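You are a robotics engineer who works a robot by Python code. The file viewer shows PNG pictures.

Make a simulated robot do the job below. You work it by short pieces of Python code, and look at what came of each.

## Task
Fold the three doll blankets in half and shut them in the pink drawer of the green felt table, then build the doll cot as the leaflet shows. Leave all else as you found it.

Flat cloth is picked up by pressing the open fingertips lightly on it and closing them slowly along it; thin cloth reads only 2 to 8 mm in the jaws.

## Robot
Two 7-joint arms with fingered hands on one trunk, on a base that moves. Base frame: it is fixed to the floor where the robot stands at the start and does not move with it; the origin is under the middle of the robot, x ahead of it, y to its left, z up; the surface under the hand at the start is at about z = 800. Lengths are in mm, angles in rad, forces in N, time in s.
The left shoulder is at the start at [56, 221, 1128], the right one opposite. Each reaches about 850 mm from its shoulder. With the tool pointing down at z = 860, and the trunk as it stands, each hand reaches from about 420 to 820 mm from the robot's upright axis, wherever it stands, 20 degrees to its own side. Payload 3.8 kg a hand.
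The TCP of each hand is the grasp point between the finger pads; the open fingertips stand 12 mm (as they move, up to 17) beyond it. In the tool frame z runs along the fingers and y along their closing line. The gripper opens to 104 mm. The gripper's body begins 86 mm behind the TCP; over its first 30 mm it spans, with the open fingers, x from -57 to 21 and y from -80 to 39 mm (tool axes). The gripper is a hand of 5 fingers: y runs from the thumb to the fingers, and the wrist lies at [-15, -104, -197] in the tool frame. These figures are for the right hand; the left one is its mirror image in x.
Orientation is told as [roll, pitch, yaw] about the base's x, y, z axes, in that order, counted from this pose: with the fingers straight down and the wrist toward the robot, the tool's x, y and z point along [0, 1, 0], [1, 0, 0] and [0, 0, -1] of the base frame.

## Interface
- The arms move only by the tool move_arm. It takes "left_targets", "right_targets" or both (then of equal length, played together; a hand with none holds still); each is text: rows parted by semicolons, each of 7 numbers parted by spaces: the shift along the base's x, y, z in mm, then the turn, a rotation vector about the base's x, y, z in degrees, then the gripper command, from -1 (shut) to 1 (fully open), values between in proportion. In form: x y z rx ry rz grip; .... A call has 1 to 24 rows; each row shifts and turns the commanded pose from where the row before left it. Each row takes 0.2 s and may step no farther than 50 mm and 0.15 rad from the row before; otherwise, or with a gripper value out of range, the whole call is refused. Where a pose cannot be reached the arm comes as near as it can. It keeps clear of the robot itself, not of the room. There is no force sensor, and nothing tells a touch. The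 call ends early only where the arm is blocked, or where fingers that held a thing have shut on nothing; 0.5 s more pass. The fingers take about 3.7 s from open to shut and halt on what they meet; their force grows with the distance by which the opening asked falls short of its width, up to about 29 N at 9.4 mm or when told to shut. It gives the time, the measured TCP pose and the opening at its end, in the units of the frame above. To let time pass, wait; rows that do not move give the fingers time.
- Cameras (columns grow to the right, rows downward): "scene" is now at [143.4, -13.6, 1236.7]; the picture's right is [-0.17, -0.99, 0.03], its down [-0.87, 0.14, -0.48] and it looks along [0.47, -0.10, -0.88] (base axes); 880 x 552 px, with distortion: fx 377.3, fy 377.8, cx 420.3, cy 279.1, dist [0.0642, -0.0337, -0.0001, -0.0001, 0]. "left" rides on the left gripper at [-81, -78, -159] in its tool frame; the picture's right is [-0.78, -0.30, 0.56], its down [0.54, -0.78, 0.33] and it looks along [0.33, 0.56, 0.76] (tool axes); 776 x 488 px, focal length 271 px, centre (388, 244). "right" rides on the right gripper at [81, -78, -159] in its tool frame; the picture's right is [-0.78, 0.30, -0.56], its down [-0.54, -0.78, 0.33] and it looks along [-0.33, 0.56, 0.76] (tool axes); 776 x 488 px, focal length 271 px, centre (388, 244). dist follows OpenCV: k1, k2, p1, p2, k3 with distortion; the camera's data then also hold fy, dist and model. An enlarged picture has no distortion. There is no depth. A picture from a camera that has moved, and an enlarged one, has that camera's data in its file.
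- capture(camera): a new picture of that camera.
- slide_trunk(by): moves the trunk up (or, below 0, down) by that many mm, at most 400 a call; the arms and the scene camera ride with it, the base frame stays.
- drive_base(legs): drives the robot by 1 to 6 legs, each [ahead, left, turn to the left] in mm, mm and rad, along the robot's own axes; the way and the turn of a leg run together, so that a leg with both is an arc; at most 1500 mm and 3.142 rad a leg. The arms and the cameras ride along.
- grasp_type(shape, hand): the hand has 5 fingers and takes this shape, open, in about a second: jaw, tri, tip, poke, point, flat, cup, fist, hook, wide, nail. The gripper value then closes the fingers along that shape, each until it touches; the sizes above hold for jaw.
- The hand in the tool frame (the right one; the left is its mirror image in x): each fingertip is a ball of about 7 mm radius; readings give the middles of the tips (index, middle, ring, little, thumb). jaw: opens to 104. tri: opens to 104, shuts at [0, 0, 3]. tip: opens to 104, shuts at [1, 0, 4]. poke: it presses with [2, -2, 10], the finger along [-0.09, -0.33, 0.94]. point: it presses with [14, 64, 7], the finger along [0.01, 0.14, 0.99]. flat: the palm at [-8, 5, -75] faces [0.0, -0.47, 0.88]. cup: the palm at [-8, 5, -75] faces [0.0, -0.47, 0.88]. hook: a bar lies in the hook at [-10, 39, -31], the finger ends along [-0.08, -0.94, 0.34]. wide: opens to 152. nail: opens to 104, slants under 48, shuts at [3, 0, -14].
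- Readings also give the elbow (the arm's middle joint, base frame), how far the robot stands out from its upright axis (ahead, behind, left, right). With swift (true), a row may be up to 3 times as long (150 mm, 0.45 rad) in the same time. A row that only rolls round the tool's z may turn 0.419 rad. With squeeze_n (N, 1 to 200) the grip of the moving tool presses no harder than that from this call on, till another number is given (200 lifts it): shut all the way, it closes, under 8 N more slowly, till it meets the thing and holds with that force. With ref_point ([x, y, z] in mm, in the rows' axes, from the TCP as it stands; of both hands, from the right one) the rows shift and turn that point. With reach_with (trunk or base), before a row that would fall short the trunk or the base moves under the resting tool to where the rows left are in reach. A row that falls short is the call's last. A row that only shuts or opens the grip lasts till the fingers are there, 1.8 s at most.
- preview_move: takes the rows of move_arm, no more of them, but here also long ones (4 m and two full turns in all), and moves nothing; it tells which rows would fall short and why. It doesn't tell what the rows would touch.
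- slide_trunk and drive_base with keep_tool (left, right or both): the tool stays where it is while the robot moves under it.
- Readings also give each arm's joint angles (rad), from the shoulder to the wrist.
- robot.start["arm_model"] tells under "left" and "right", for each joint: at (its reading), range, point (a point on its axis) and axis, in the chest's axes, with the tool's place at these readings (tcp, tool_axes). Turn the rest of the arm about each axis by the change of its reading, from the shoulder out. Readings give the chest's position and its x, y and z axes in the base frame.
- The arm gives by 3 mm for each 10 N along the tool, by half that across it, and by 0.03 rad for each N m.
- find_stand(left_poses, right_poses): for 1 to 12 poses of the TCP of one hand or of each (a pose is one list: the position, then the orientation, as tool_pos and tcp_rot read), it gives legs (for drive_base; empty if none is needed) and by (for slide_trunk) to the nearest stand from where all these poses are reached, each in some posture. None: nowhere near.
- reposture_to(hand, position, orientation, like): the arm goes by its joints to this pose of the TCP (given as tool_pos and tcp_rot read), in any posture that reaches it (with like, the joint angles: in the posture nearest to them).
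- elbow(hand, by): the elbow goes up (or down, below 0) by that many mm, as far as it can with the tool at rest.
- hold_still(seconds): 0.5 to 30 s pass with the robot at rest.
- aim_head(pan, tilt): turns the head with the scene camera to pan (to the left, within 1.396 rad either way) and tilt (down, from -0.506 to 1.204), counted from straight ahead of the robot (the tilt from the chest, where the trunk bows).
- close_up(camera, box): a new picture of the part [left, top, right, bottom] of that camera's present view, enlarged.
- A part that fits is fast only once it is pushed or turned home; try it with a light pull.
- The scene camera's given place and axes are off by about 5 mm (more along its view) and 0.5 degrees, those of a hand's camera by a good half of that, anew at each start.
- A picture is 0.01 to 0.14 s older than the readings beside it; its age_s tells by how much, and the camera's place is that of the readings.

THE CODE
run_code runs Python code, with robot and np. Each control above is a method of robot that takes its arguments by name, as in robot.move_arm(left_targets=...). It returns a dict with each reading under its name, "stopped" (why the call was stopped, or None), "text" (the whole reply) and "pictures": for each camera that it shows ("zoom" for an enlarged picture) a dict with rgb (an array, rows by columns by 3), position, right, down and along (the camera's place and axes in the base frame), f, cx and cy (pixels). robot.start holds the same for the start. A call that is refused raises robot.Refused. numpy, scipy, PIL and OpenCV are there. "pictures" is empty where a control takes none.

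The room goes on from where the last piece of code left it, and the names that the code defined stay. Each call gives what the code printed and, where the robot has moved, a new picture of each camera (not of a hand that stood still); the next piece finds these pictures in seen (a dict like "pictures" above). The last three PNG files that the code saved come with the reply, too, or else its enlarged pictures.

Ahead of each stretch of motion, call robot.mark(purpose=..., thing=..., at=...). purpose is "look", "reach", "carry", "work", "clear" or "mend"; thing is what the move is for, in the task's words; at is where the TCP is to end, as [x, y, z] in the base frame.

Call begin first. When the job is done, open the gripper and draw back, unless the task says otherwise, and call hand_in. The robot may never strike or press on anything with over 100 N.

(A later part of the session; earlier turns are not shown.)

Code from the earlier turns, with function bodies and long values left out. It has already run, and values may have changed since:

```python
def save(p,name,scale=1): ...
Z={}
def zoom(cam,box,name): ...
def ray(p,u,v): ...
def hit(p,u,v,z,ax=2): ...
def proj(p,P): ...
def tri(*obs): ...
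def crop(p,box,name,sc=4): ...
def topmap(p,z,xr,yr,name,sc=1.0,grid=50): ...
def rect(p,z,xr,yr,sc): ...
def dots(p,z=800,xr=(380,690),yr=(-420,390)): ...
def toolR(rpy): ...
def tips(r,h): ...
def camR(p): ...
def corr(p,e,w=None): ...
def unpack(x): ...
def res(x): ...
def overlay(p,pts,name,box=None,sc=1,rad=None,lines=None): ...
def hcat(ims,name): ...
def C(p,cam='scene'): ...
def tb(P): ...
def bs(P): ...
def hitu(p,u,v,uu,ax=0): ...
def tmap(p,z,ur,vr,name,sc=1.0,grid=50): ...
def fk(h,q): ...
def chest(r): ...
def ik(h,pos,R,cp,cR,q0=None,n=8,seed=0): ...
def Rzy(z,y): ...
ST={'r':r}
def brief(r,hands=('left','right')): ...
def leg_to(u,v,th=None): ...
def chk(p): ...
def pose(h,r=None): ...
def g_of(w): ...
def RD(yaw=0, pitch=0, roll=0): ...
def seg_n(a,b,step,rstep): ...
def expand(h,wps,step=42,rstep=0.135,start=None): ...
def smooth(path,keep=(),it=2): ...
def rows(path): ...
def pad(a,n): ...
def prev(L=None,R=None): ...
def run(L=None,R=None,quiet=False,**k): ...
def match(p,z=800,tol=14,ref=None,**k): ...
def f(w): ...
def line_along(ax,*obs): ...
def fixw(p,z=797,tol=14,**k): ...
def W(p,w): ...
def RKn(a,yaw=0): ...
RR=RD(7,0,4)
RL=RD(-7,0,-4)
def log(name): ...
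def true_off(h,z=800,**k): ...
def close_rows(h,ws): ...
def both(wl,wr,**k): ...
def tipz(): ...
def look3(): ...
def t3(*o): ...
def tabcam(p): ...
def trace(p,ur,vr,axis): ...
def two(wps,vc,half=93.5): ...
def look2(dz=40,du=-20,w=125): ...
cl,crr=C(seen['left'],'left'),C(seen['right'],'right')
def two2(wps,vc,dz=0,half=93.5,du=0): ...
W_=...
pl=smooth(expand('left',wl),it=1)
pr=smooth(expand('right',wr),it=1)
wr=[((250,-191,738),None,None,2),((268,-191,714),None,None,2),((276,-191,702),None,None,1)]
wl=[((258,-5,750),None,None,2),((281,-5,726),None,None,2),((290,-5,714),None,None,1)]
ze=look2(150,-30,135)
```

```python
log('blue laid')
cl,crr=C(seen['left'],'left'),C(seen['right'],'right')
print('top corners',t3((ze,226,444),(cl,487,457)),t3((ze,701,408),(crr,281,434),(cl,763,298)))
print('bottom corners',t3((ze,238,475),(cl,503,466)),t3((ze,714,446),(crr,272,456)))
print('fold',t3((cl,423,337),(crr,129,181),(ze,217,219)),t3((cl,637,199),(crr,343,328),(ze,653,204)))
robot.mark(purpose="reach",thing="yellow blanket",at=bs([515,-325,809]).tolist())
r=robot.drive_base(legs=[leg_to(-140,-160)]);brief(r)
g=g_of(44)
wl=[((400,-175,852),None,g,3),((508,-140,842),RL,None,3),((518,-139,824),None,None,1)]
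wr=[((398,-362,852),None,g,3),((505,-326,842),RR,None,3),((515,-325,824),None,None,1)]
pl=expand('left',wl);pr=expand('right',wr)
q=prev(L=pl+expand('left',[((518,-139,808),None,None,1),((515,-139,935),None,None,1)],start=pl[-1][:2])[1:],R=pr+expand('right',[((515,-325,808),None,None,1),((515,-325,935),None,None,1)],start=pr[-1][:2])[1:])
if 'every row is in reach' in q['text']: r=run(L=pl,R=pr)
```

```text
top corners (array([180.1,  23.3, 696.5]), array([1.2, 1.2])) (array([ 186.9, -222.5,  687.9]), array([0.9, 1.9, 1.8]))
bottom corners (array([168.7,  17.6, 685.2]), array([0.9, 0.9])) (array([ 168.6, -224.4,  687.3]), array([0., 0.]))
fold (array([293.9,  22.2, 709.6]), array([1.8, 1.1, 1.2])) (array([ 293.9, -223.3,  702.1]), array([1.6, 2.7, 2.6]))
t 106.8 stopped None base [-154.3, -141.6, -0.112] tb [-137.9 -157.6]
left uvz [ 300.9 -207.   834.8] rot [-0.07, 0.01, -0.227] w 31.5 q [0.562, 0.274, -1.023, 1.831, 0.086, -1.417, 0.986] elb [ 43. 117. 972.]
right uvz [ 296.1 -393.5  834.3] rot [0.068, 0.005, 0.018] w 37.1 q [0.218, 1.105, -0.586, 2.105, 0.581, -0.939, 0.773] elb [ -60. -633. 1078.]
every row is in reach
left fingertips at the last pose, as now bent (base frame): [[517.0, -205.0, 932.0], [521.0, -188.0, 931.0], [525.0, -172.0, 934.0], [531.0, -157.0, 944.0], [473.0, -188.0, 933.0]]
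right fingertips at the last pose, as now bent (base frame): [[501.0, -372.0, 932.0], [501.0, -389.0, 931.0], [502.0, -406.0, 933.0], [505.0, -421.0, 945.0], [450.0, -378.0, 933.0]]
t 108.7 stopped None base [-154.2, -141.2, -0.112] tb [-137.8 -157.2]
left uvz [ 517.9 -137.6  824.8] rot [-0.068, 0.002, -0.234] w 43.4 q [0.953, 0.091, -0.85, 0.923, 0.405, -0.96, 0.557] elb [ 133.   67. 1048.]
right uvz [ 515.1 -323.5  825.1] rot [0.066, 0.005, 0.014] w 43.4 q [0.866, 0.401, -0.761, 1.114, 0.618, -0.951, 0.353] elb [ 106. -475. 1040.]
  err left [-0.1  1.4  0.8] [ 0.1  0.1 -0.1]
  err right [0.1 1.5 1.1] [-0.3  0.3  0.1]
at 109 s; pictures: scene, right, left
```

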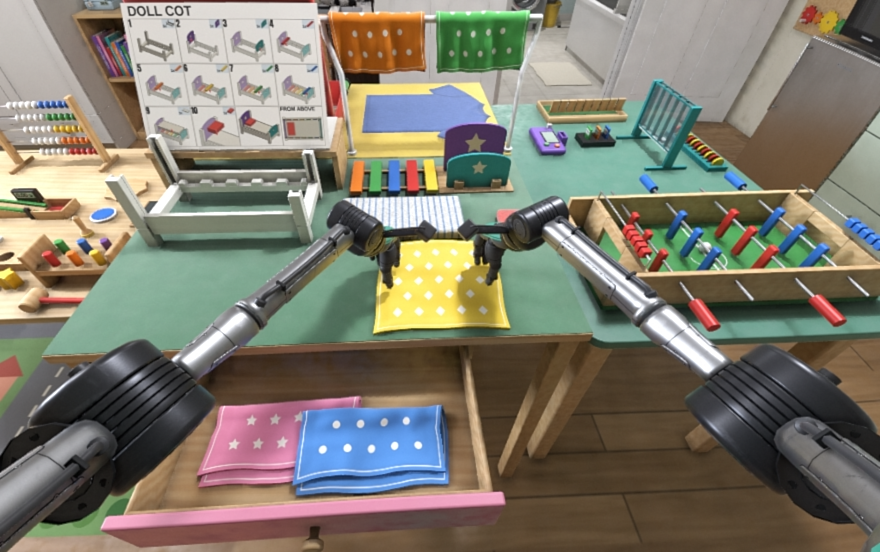

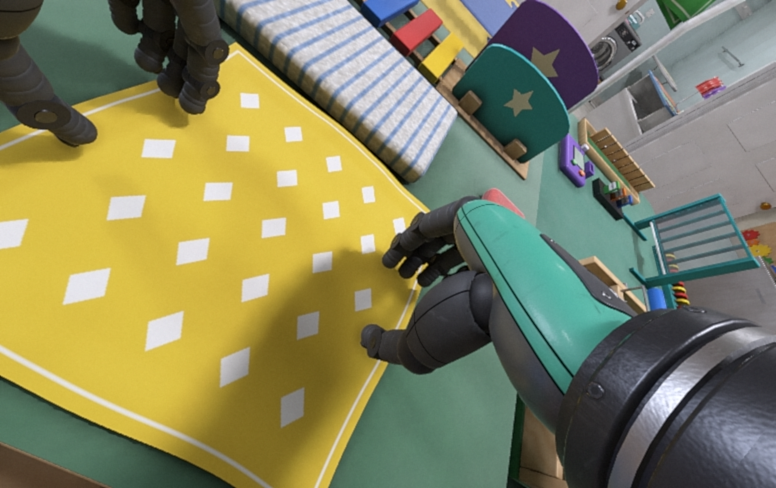

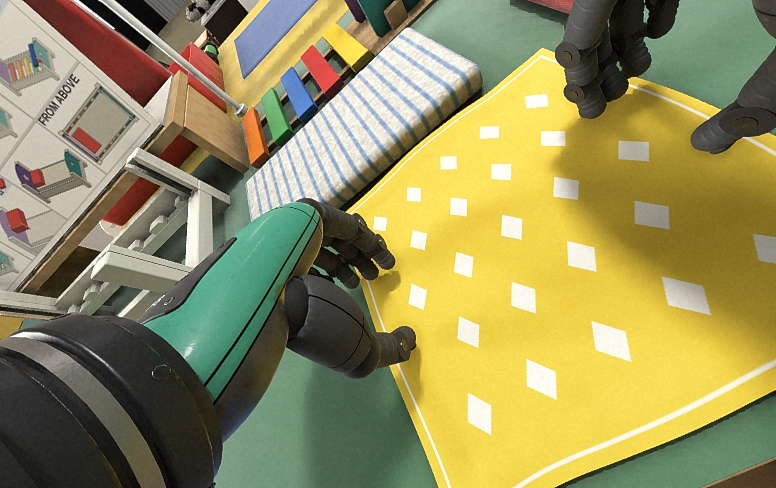

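```python
log('yellow hover')
offs={h:true_off(h,yr=(-420,-130)) for h in('left','right')}
wY=fixw(C(seen['scene']),800,yr=(-420,-130))
VW={}
VW['Yframe']=W(C(zoom('scene',[95,120,335,260],'Yframe')),wY);VW['Yparts']=W(C(zoom('scene',[335,110,525,215],'Yparts')),wY)
tl=np.array([518,-139,808.5])-offs['left']*[1,1,0];tr=np.array([516,-325,808.5])-offs['right']*[1,1,0]
r=both([(tl+[0,0,6],None,None,1),(tl,None,None,1)],[(tr+[0,0,6],None,None,1),(tr,None,None,1)]);tipz()
robot.mark(purpose="work",thing="yellow blanket",at=r['right_tool_pos'])
ws=[39,34,29,25,21]
r=run(L=close_rows('left',ws),R=close_rows('right',ws));tipz();look3()
```

```text
21 w [ 0.7 -1.3  0.3] [-0.13  0.17  0.25] rms 0.57
left tcp true-told [-0.1 -1.3 -0.1]
21 w [ 2.6 -2.8  1.5] [0.27 0.23 0.08] rms 4.74
right tcp true-told [ 2.  -1.9  0.9]
20 w [-0.8 -0.8  1.5] [ 0.01  0.05 -0.05] rms 0.51
t 109.5 stopped None base [-154.2, -141.2, -0.112] tb [-137.8 -157.2]
left uvz [ 517.9 -137.7  810.9] rot [-0.068, -0.003, -0.234] w 43.8 q [0.948, 0.072, -0.853, 0.873, 0.393, -0.913, 0.553] elb [ 131.   61. 1046.]
right uvz [ 513.8 -323.2  809.8] rot [0.064, 0.0, 0.014] w 43.8 q [0.852, 0.387, -0.766, 1.079, 0.606, -0.909, 0.347] elb [ 104. -471. 1036.]
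  err left [-0.2 -0.   2.4] [-0.  -0.3 -0. ]
  err right [-0.2 -0.1  1.3] [-0.1 -0.3  0. ]
left [[-5.9, 29.2, 4.0], [11.1, 28.8, 4.5], [28.0, 29.6, 0.0], [42.4, 32.3, -12.0], [0.4, -29.7, 2.8]] [807.4 805.7 809.1 820.1 808. ]
right [[6.1, 29.3, 4.2], [-11.3, 28.1, 2.5], [-28.4, 29.7, 0.5], [-42.7, 32.3, -11.8], [0.5, -30.0, 3.8]] [806.  806.6 807.5 818.8 806. ]
t 111.4 stopped None base [-154.2, -141.2, -0.112] tb [-137.8 -157.2]
left uvz [ 519.4 -138.4  810.5] rot [-0.068, -0.007, -0.234] w 19.2 q [0.948, 0.07, -0.853, 0.869, 0.391, -0.909, 0.553] elb [ 132.   61. 1047.]
right uvz [ 514.2 -323.2  809.4] rot [0.064, 0.0, 0.014] w 21.0 q [0.852, 0.389, -0.766, 1.08, 0.606, -0.909, 0.347] elb [ 104. -471. 1036.]
  err left [ 1.6 -0.7 -0.4] [-0.  -0.2  0. ]
  err right [ 0.4 -0.1 -0.4] [0. 0. 0.]
left [[-5.0, 13.7, 3.5], [11.4, 18.7, 4.0], [28.2, 12.6, -0.2], [43.4, 15.1, -12.2], [-0.7, -9.0, 1.0]] [807.4 805.9 808.9 819.8 809.5]
right [[5.8, 14.9, 3.0], [-11.1, 18.7, 3.3], [-27.9, 13.9, 0.2], [-43.2, 16.1, -12.9], [1.2, -11.2, 1.0]] [806.8 805.4 807.4 819.5 808.5]
at 112 s; pictures: scene, right, left, a.png, b.png, ze.png
```

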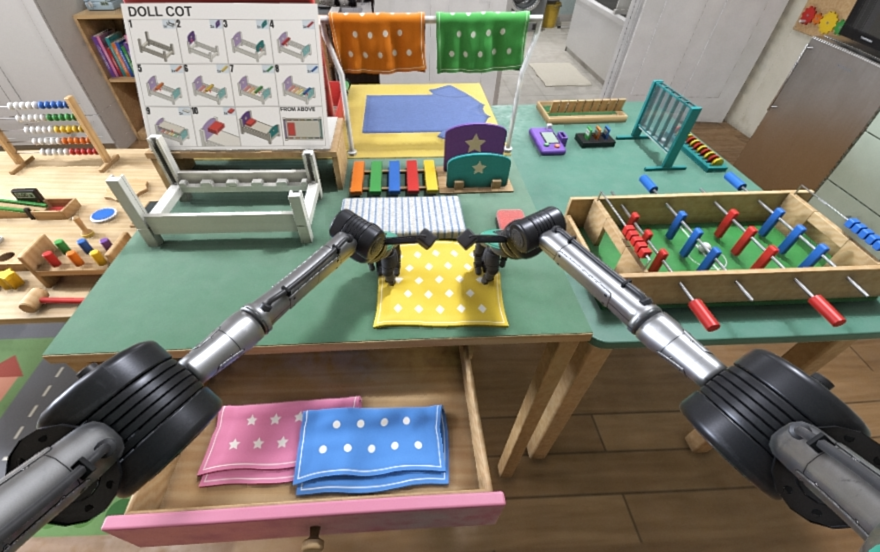

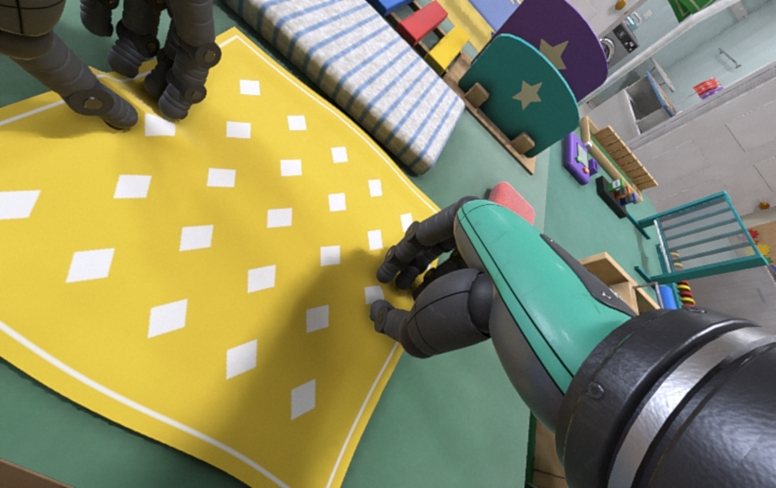

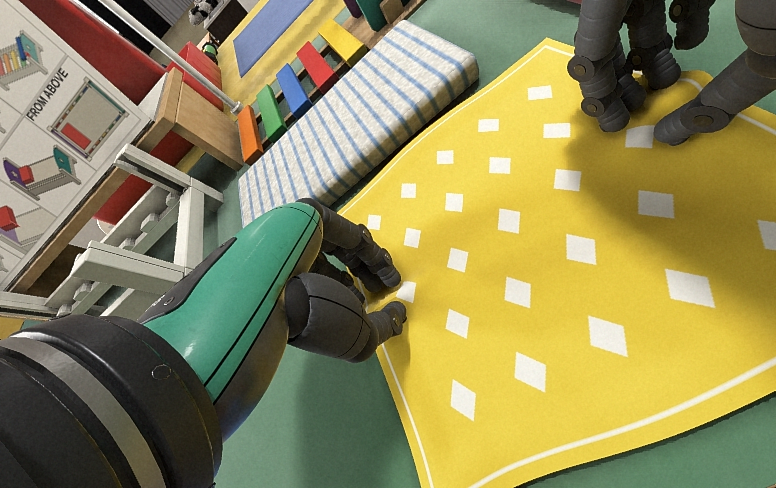

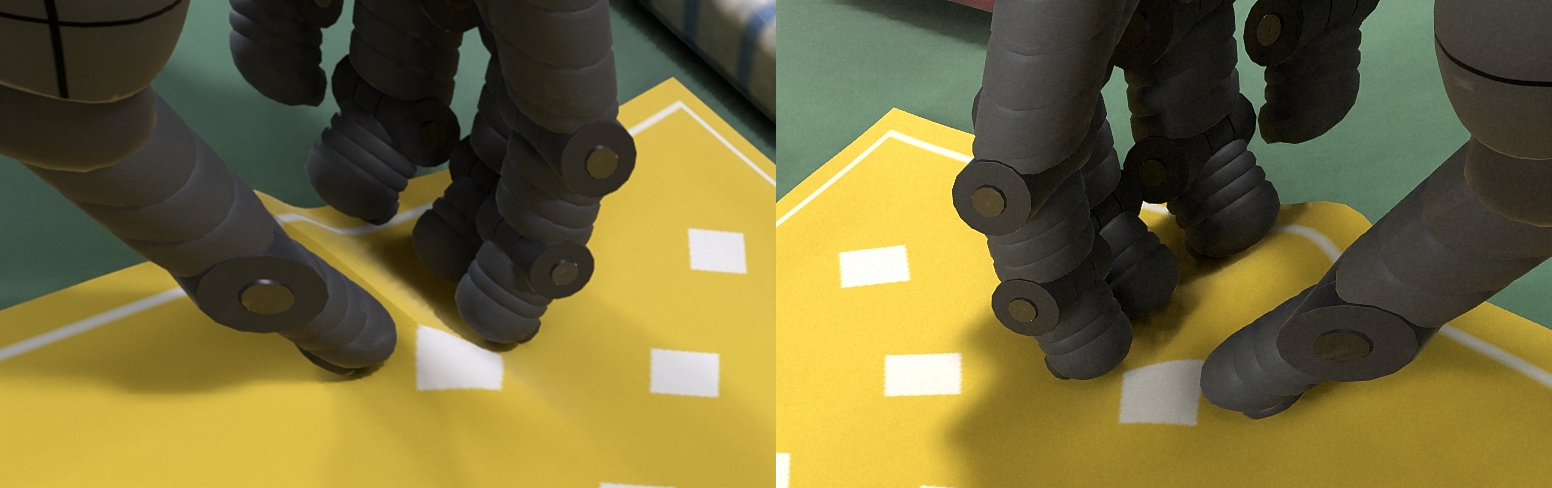

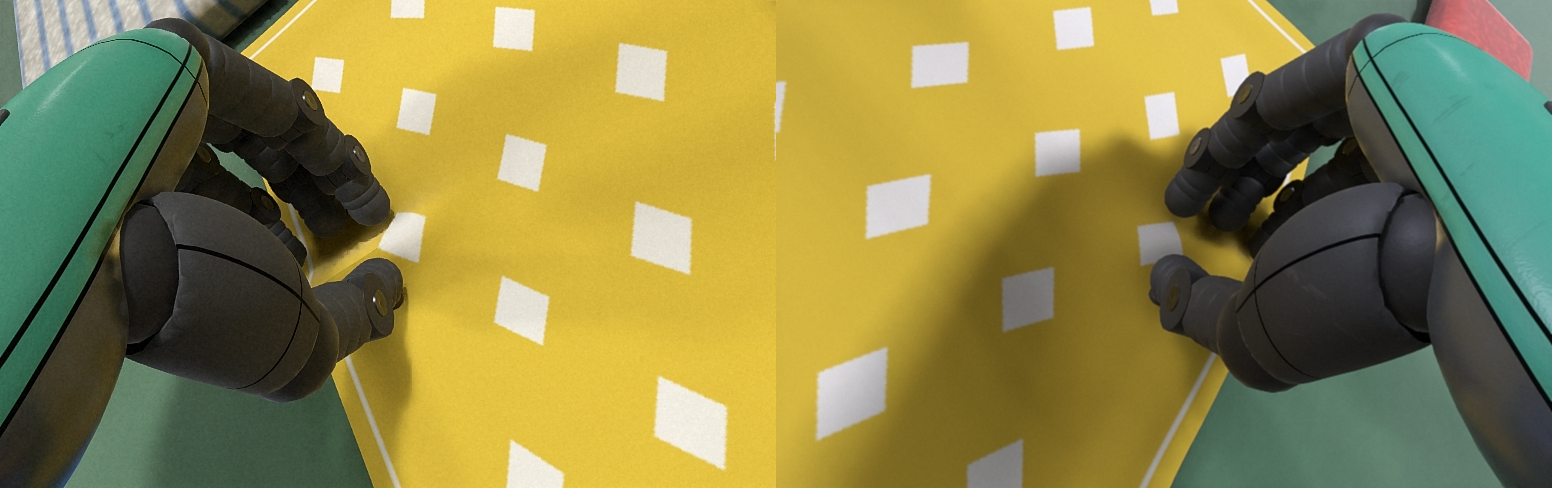

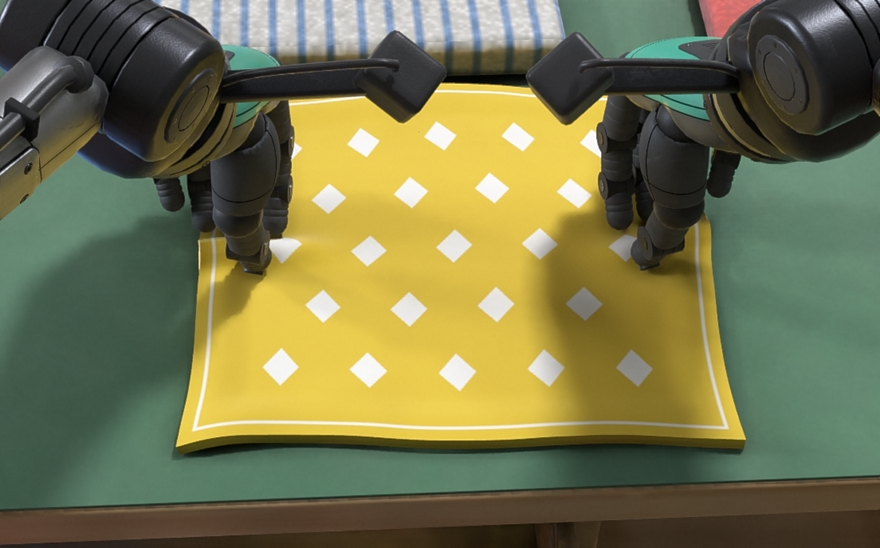

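```python
robot.mark(purpose="mend",thing="yellow blanket",at=bs(tr).tolist())
def stroke(tl,tr,w,z):
    f=lambda t:[((t[0],t[1],821),None,None,1),(None,None,g_of(w),1),(None,None,None,1),((t[0],t[1],813),None,None,1),((t[0],t[1],z),None,None,1)]
    return both(f(tl),f(tr))
r=stroke(tl,tr,50,806.5);tipz()
robot.mark(purpose="work",thing="yellow blanket",at=r['right_tool_pos'])
ws=[46,42,38,34,30,26,22]
r=run(L=close_rows('left',ws),R=close_rows('right',ws));tipz();look3()
```

```text
t 113.9 stopped None base [-154.3, -141.2, -0.112] tb [-137.9 -157.2]
left uvz [ 517.1 -137.4  810.6] rot [-0.068, -0.007, -0.232] w 50.0 q [0.942, 0.072, -0.85, 0.873, 0.387, -0.911, 0.553] elb [ 131.   61. 1046.]
right uvz [ 513.7 -322.7  809.5] rot [0.063, -0.002, 0.014] w 49.7 q [0.85, 0.382, -0.763, 1.073, 0.602, -0.904, 0.344] elb [ 105. -470. 1036.]
  err left [-1.   0.3  4.1] [ 0.  -0.   0.1]
  err right [-0.4  0.4  3. ] [-0.  -0.1 -0. ]
left [[-5.5, 31.4, 4.8], [10.9, 30.5, 2.8], [28.6, 33.7, 0.5], [42.2, 35.5, -12.3], [0.1, -33.8, 3.2]] [806.4 807.3 808.4 820.3 807.2]
right [[6.5, 32.2, 3.7], [-10.5, 31.9, 2.6], [-28.2, 33.1, 0.4], [-44.1, 33.9, -11.9], [0.1, -33.2, 2.9]] [806.3 806.3 807.4 818.7 806.5]
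t 116.7 stopped None base [-154.2, -141.2, -0.112] tb [-137.8 -157.2]
left uvz [ 519.2 -137.7  809.4] rot [-0.068, -0.014, -0.236] w 20.6 q [0.941, 0.073, -0.85, 0.874, 0.384, -0.902, 0.555] elb [ 130.   62. 1045.]
right uvz [ 515.6 -322.1  808.6] rot [0.064, -0.007, 0.016] w 20.3 q [0.85, 0.382, -0.763, 1.073, 0.6, -0.899, 0.344] elb [ 105. -470. 1036.]
  err left [ 2.  -0.3 -1.2] [-0.  -0.4 -0.2]
  err right [ 1.9  0.6 -0.9] [ 0.1 -0.3  0.1]
left [[-6.8, 14.4, 3.6], [11.1, 20.1, 3.3], [28.1, 15.1, -0.4], [43.0, 16.2, -11.8], [-1.9, -3.0, -1.5]] [806.5 805.6 808.1 818.5 811. ]
right [[5.2, 11.6, 3.6], [-10.1, 20.9, 3.0], [-28.5, 15.9, 0.4], [-42.0, 16.0, -12.5], [1.2, -6.4, -0.9]] [805.4 805.1 806.5 818.5 809.5]
at 117 s; pictures: scene, a.png, b.png, ze.png
```

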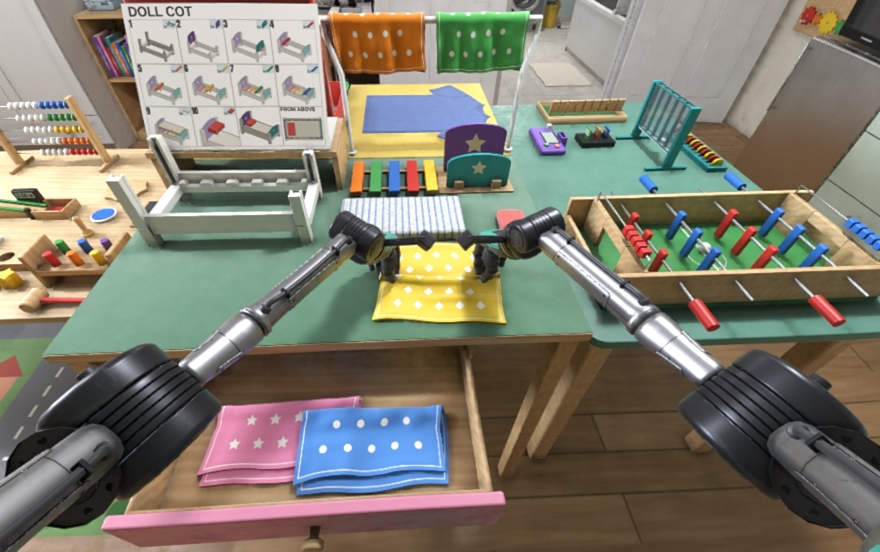

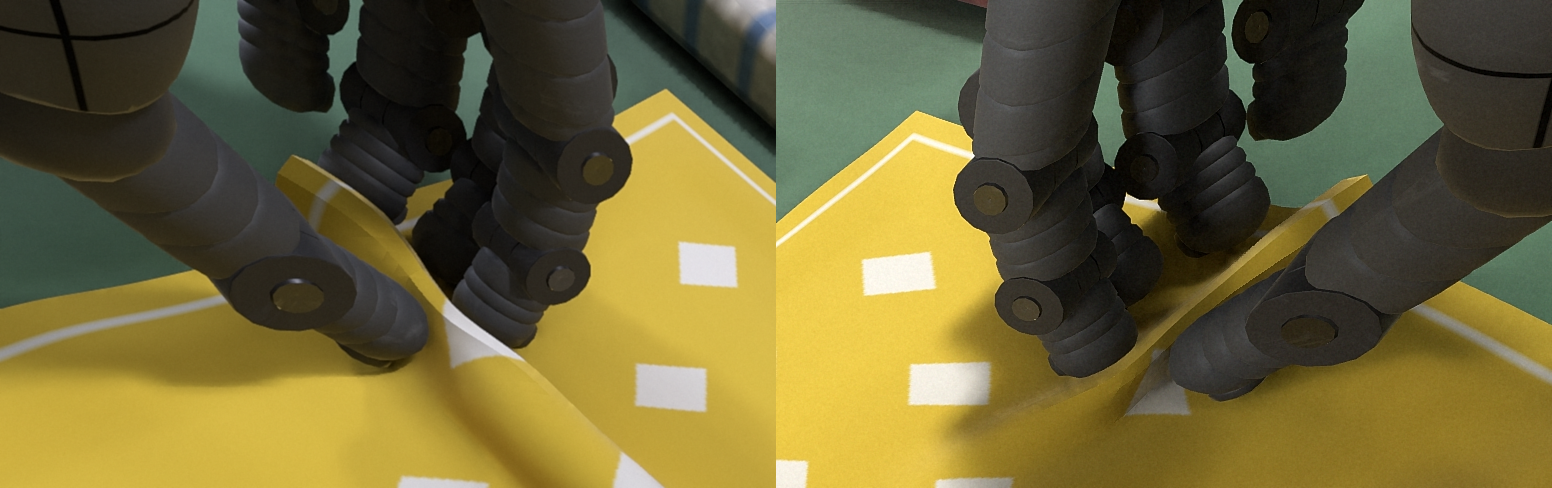

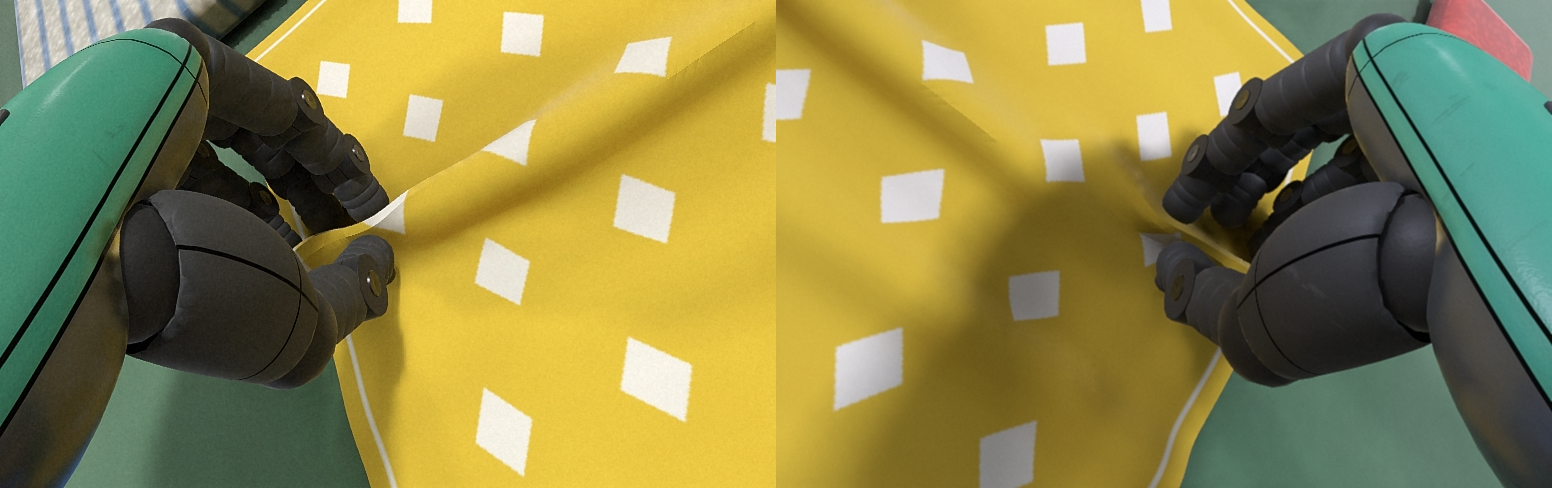

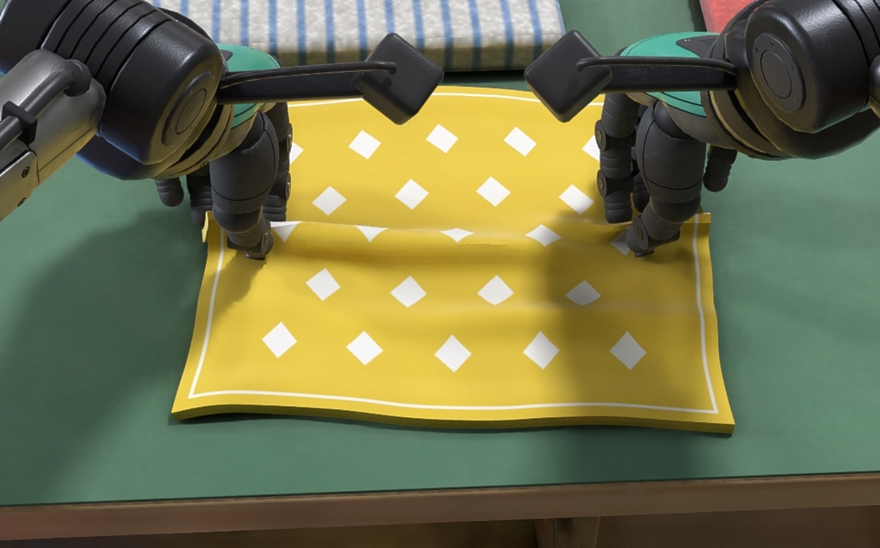

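```python
pL,_=pose('left');pR,_=pose('right')
r=both([(pL+[0,0,4.5],None,None,1),(None,None,-1,1),(None,None,-1,1)],[(pR+[1,0,4],None,None,1),(None,None,-1,1),(None,None,-1,1)],squeeze_n=7);tipz()
pL,_=pose('left');pR,_=pose('right')
r=both([(pL+[0,0,35],None,None,4)],[(pR+[0,0,35],None,None,4)]);tipz();look3()
```

```text
t 118.0 stopped None base [-154.2, -141.2, -0.112] tb [-137.8 -157.2]
left uvz [ 518.4 -137.7  810.8] rot [-0.068, -0.007, -0.234] w 16.4 q [0.941, 0.077, -0.848, 0.885, 0.387, -0.915, 0.553] elb [ 130.   63. 1045.]
right uvz [ 514.4 -322.5  809.5] rot [0.065, 0.001, 0.014] w 16.1 q [0.85, 0.386, -0.761, 1.08, 0.604, -0.911, 0.346] elb [ 105. -470. 1036.]
  err left [-0.8  0.  -3.1] [0.1 0.4 0.1]
  err right [-2.2 -0.4 -3.1] [-0.   0.5 -0.1]
left [[-6.0, 12.1, 2.8], [11.0, 19.1, 4.5], [27.6, 11.2, -0.3], [43.6, 14.2, -11.5], [-1.0, -7.1, 1.1]] [808.5 805.7 809.3 819.4 809.7]
right [[5.2, 11.6, 3.6], [-11.1, 18.5, 3.2], [-27.5, 13.4, 0.4], [-43.8, 15.1, -12.4], [1.5, -6.2, 0.6]] [806.2 805.6 807.3 819.  809. ]
t 119.3 stopped None base [-154.2, -141.2, -0.112] tb [-137.8 -157.2]
left uvz [ 517.  -136.8  843.7] rot [-0.068, -0.002, -0.232] w 15.7 q [0.953, 0.106, -0.829, 0.986, 0.398, -1.016, 0.559] elb [ 133.   71. 1048.]
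right uvz [ 514.8 -322.9  844.1] rot [0.064, 0.004, 0.012] w 12.9 q [0.871, 0.414, -0.744, 1.164, 0.613, -1.0, 0.361] elb [ 107. -479. 1043.]
  err left [-1.4  0.9 -2.1] [0.  0.3 0.1]
  err right [ 0.3 -0.4 -0.4] [-0.1  0.2 -0.1]
left [[-6.0, 12.1, 2.8], [10.4, 15.5, 3.2], [28.1, 11.1, 0.5], [42.8, 13.0, -12.1], [-1.2, -5.4, 1.0]] [841.3 839.8 841.3 852.9 842.8]
right [[5.8, 11.3, 2.3], [-11.1, 14.3, 2.5], [-28.3, 8.9, 0.1], [-43.1, 11.2, -11.6], [1.5, -6.2, 0.6]] [842.1 840.8 842.2 852.9 843.6]
at 119 s; pictures: scene, right, left, a.png, b.png, ze.png
```

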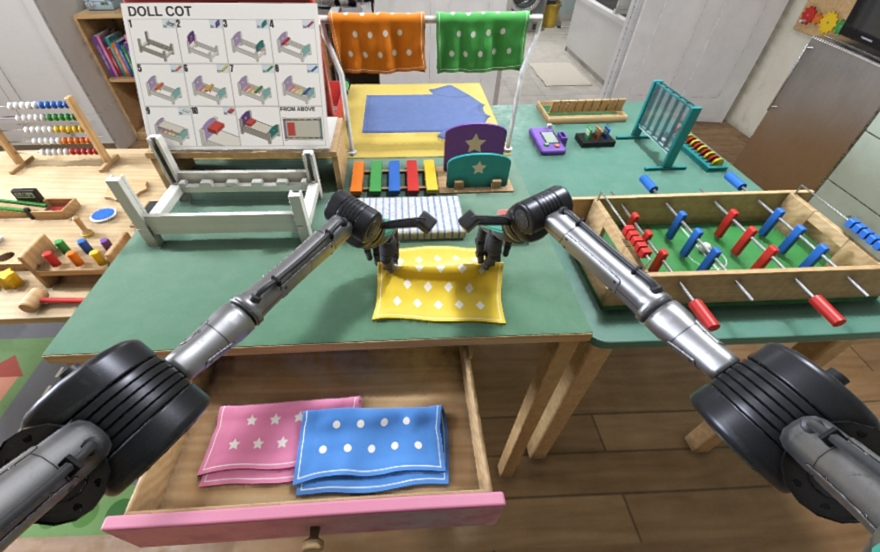

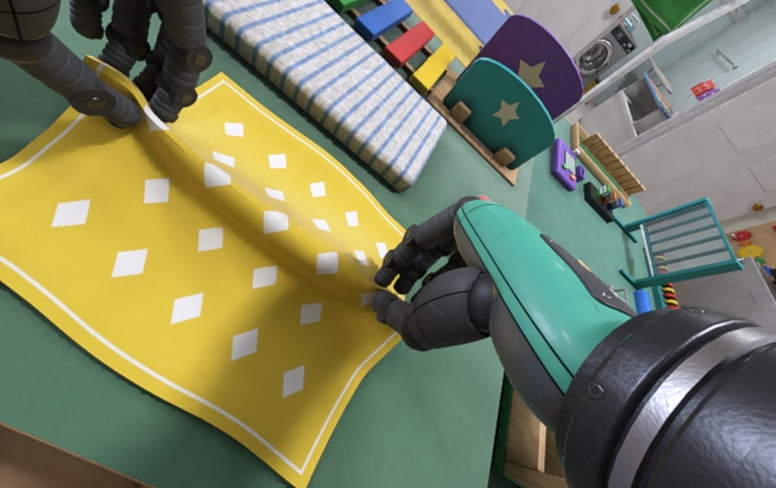

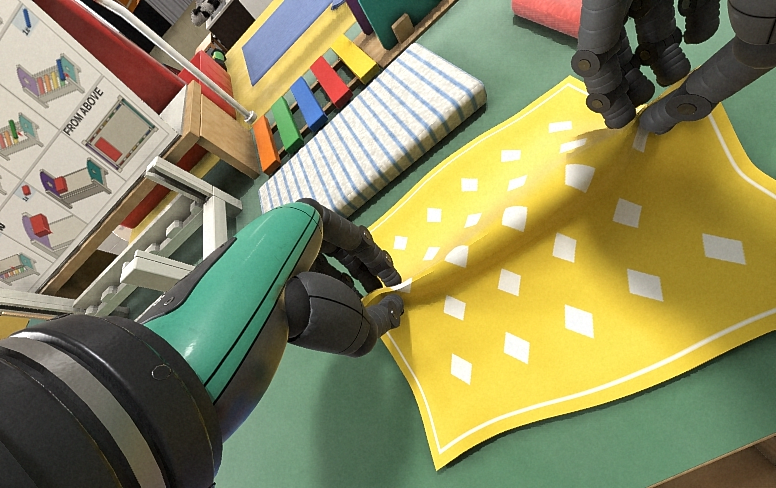

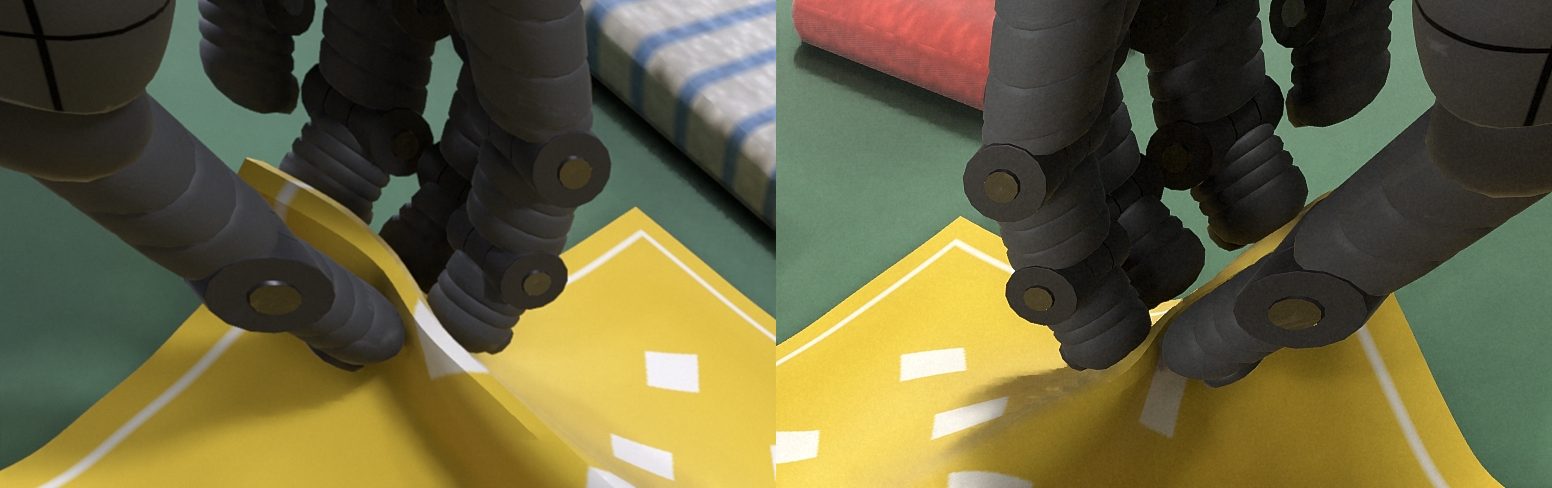

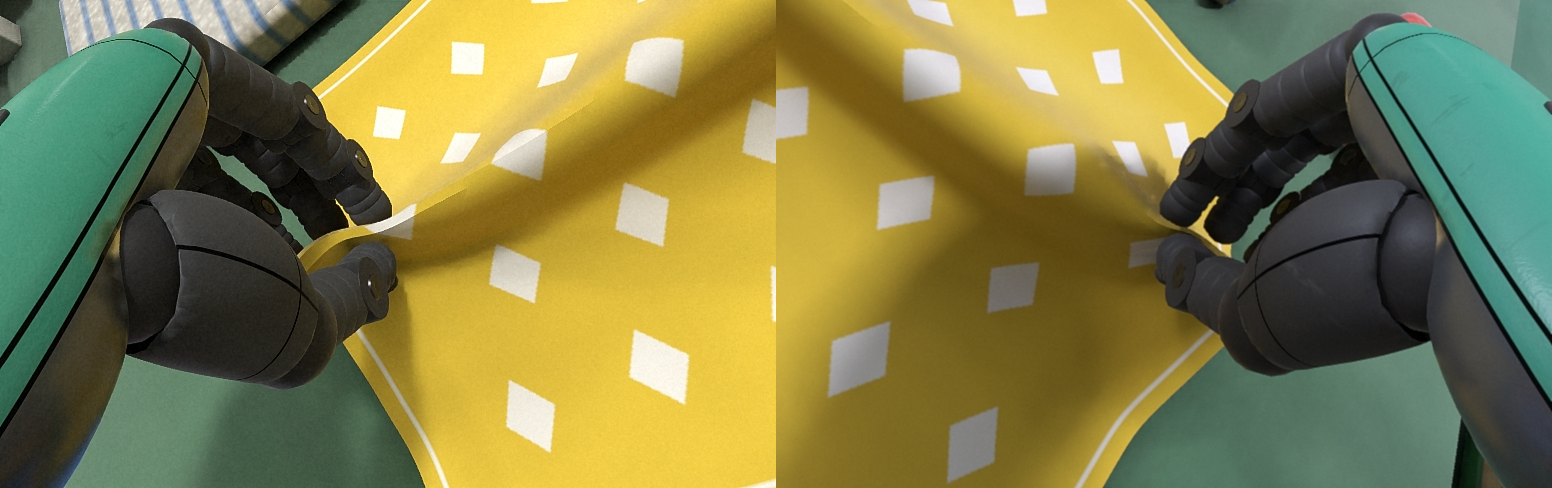

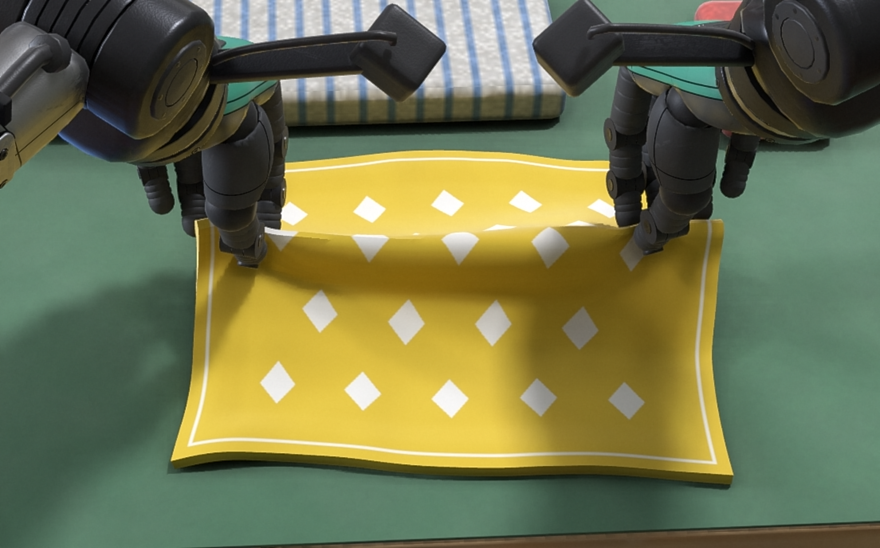

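```python
r=both([((513,-137,940),None,None,7)],[((513,-324,945),None,None,7)]);tipz();look3()
```

```text
t 121.8 stopped None base [-154.2, -141.2, -0.112] tb [-137.8 -157.2]
left uvz [ 512.3 -137.1  940.3] rot [-0.07, 0.0, -0.231] w 15.7 q [1.038, 0.157, -0.796, 1.187, 0.457, -1.253, 0.576] elb [ 146.   88. 1070.]
right uvz [ 513.  -324.7  945.4] rot [0.064, 0.004, 0.014] w 12.9 q [0.981, 0.476, -0.714, 1.33, 0.681, -1.223, 0.398] elb [ 119. -497. 1072.]
  err left [-0.7 -0.1  0.3] [-0.1  0.1  0.1]
  err right [-0.  -0.7  0.4] [-0.  -0.   0.1]
left [[-6.0, 12.1, 2.8], [10.4, 15.5, 3.2], [28.1, 11.1, 0.5], [42.8, 13.0, -12.1], [-1.2, -5.4, 1.0]] [937.9 936.4 937.8 949.4 939.4]
right [[5.8, 11.3, 2.3], [-11.1, 14.3, 2.5], [-28.3, 8.9, 0.1], [-43.1, 11.2, -11.6], [1.5, -6.2, 0.6]] [943.4 942.1 943.5 954.2 944.9]
at 124 s; pictures: scene, right, left, a.png, b.png, ze.png
```

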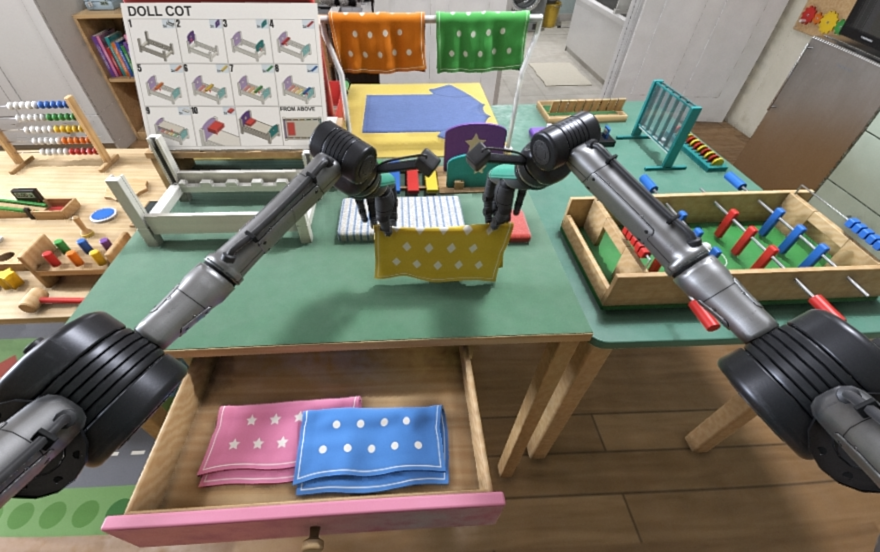

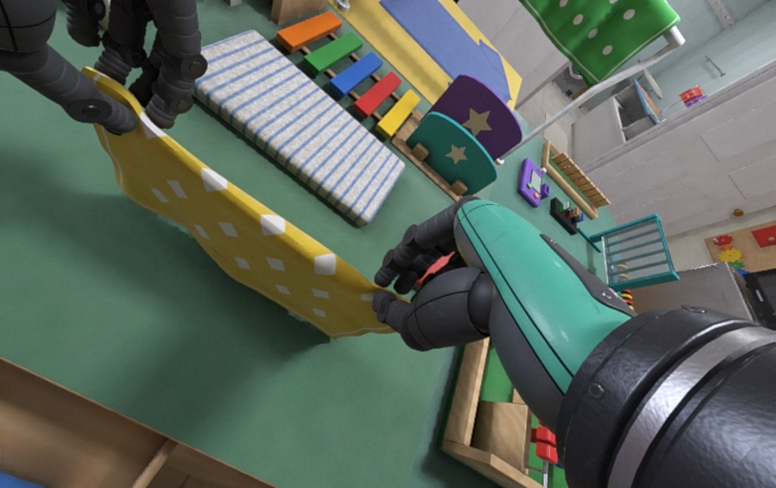

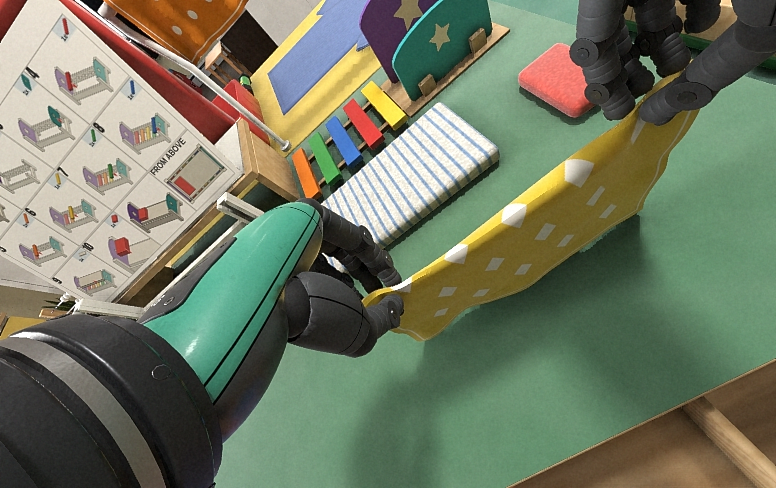

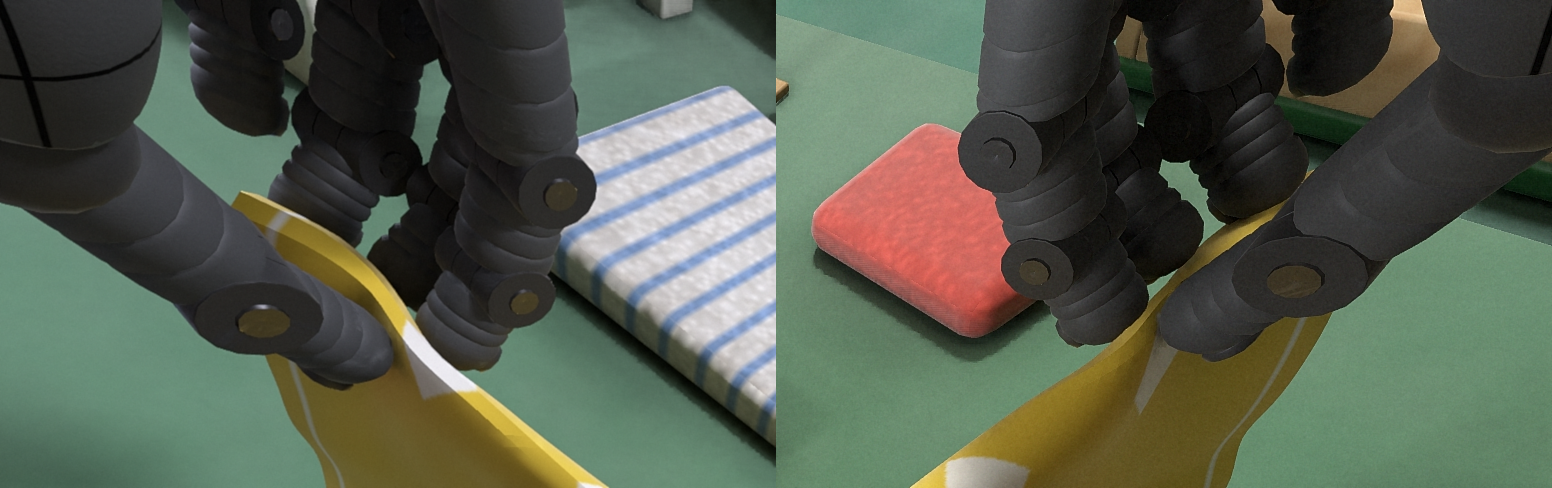

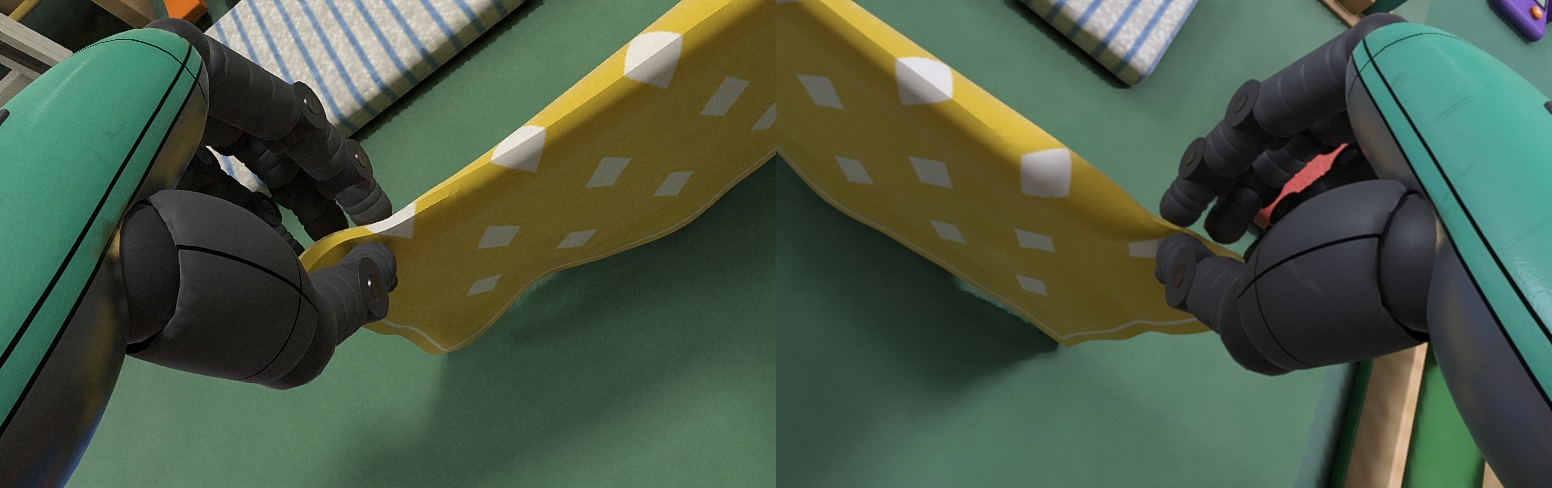

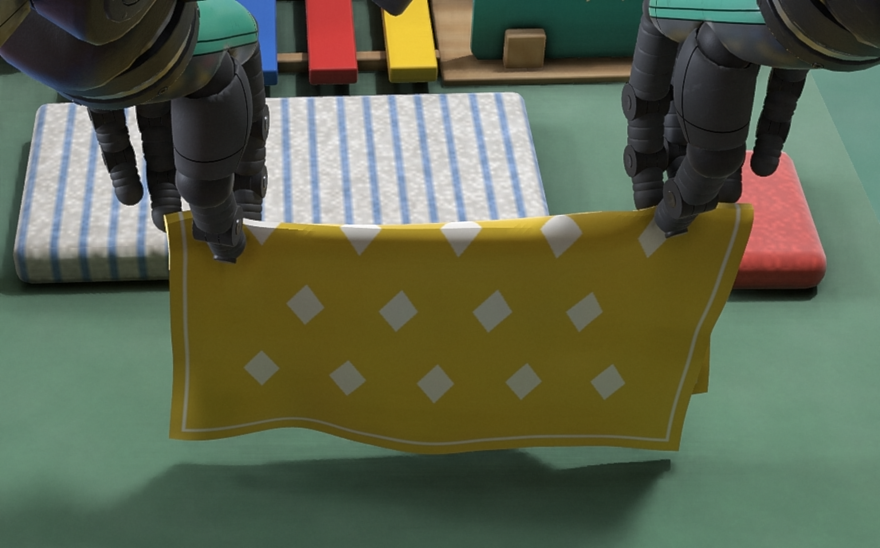

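```python
ze=C(Z['ze']);cl,crr=C(seen['left'],'left'),C(seen['right'],'right')
print('near corners',t3((ze,169,438),(cl,424,340),(crr,124,192)),t3((ze,679,451),(crr,333,339),(cl,641,213)),hitu(ze,708,392,518))
log('yellow hanging')
vr=-153
W_=[((480,-310,950),1),((335,-215,948),5),((230,vr,915),3),((172,vr,885),2),((161,vr,850),2),((161,vr,819),2),((185,vr,806),2),((206,vr,790),2),((240,vr,770),2)]
wr=[(p,None,None,n) for p,n in W_];wl=[(np.array(p)+[0,187,-6],None,None,n) for p,n in W_]
pl=smooth(expand('left',wl),it=1);pr=smooth(expand('right',wr),it=1)
q=prev(L=pl,R=pr)
if 'every row is in reach' in q['text']:
    robot.mark(purpose="carry",thing="yellow blanket",at=bs([308,vr,727]).tolist())
    r=run(L=pl,R=pr);ze=look2()
```

```text
near corners (array([ 510.8, -105.1,  815.7]), array([2.8, 0.9, 2.8])) (array([ 503.9, -347.7,  802.6]), array([2.7, 0.3, 2.4])) [ 518.    -362.958  829.944]
left hand would fall short: row 10, 11 (row 10: joint 4 at its end (1 is at the shoulder); short by 12.0 mm and 0.0 rad; another posture of the arm reaches the last pose; with reach_with the robot looks for a place from which the rows are in reach)
left fingertips at the last pose, as now bent (base frame): [[253.0, -2.0, 762.0], [260.0, 14.0, 761.0], [260.0, 32.0, 762.0], [265.0, 47.0, 773.0], [236.0, 7.0, 763.0]]
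right fingertips at the last pose, as now bent (base frame): [[232.0, -171.0, 767.0], [237.0, -188.0, 766.0], [231.0, -206.0, 768.0], [233.0, -221.0, 779.0], [215.0, -177.0, 769.0]]
at 124 s; pictures: scene
```

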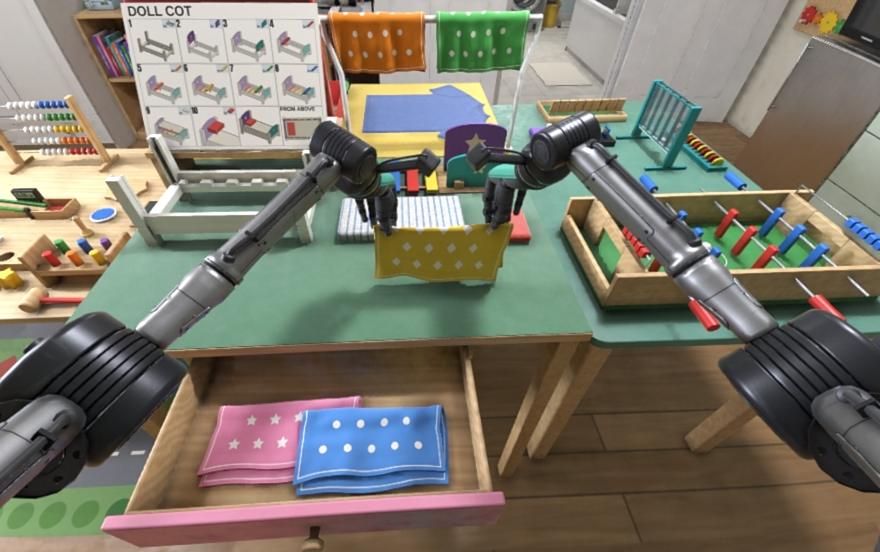

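```python
W_=[((480,-310,950),1,-8),((340,-215,946),5,-10),((240,vr,892),3,-14),((188,vr,852),2,-16),((168,vr,832),1,-16),((165,vr,819),1,-16),((186,vr,806),2,-13),((206,vr,791),2,-8),((240,vr,770),2,-3)]
wr=[(p,None,None,n) for p,n,d in W_];wl=[(np.array(p)+[0,187,d],None,None,n) for p,n,d in W_]
pl=smooth(expand('left',wl),it=1,keep=(13,));pr=smooth(expand('right',wr),it=1,keep=(13,))
q=prev(L=pl,R=pr)
if 'every row is in reach' in q['text']:
    robot.mark(purpose="carry",thing="yellow blanket",at=bs([308,vr,727]).tolist())
    r=run(L=pl,R=pr);ze=look2()
```

```text
every row is in reach
left fingertips at the last pose, as now bent (base frame): [[253.0, -2.0, 765.0], [260.0, 14.0, 763.0], [259.0, 32.0, 765.0], [265.0, 47.0, 776.0], [236.0, 7.0, 766.0]]
right fingertips at the last pose, as now bent (base frame): [[232.0, -172.0, 767.0], [237.0, -189.0, 766.0], [231.0, -206.0, 768.0], [233.0, -222.0, 779.0], [215.0, -177.0, 769.0]]
t 128.1 stopped None base [-154.2, -141.2, -0.112] tb [-137.8 -157.2]
left uvz [240.5  32.8 766.9] rot [-0.07, 0.003, -0.232] w 15.7 q [0.007, 0.97, -0.625, 2.126, 0.248, -0.906, 0.899] elb [ -94.  293. 1037.]
right uvz [ 239.5 -153.1  770.1] rot [0.066, 0.0, 0.012] w 12.9 q [0.459, 0.497, -1.178, 1.951, -0.01, -1.283, 1.169] elb [   6. -495.  972.]
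  err left [ 0.5 -1.2 -0.1] [ 0.   0.2 -0.1]
  err right [-0.5 -0.1  0.1] [ 0.1 -0.2 -0.1]
at 128 s; pictures: scene, right, left, ze.png
```

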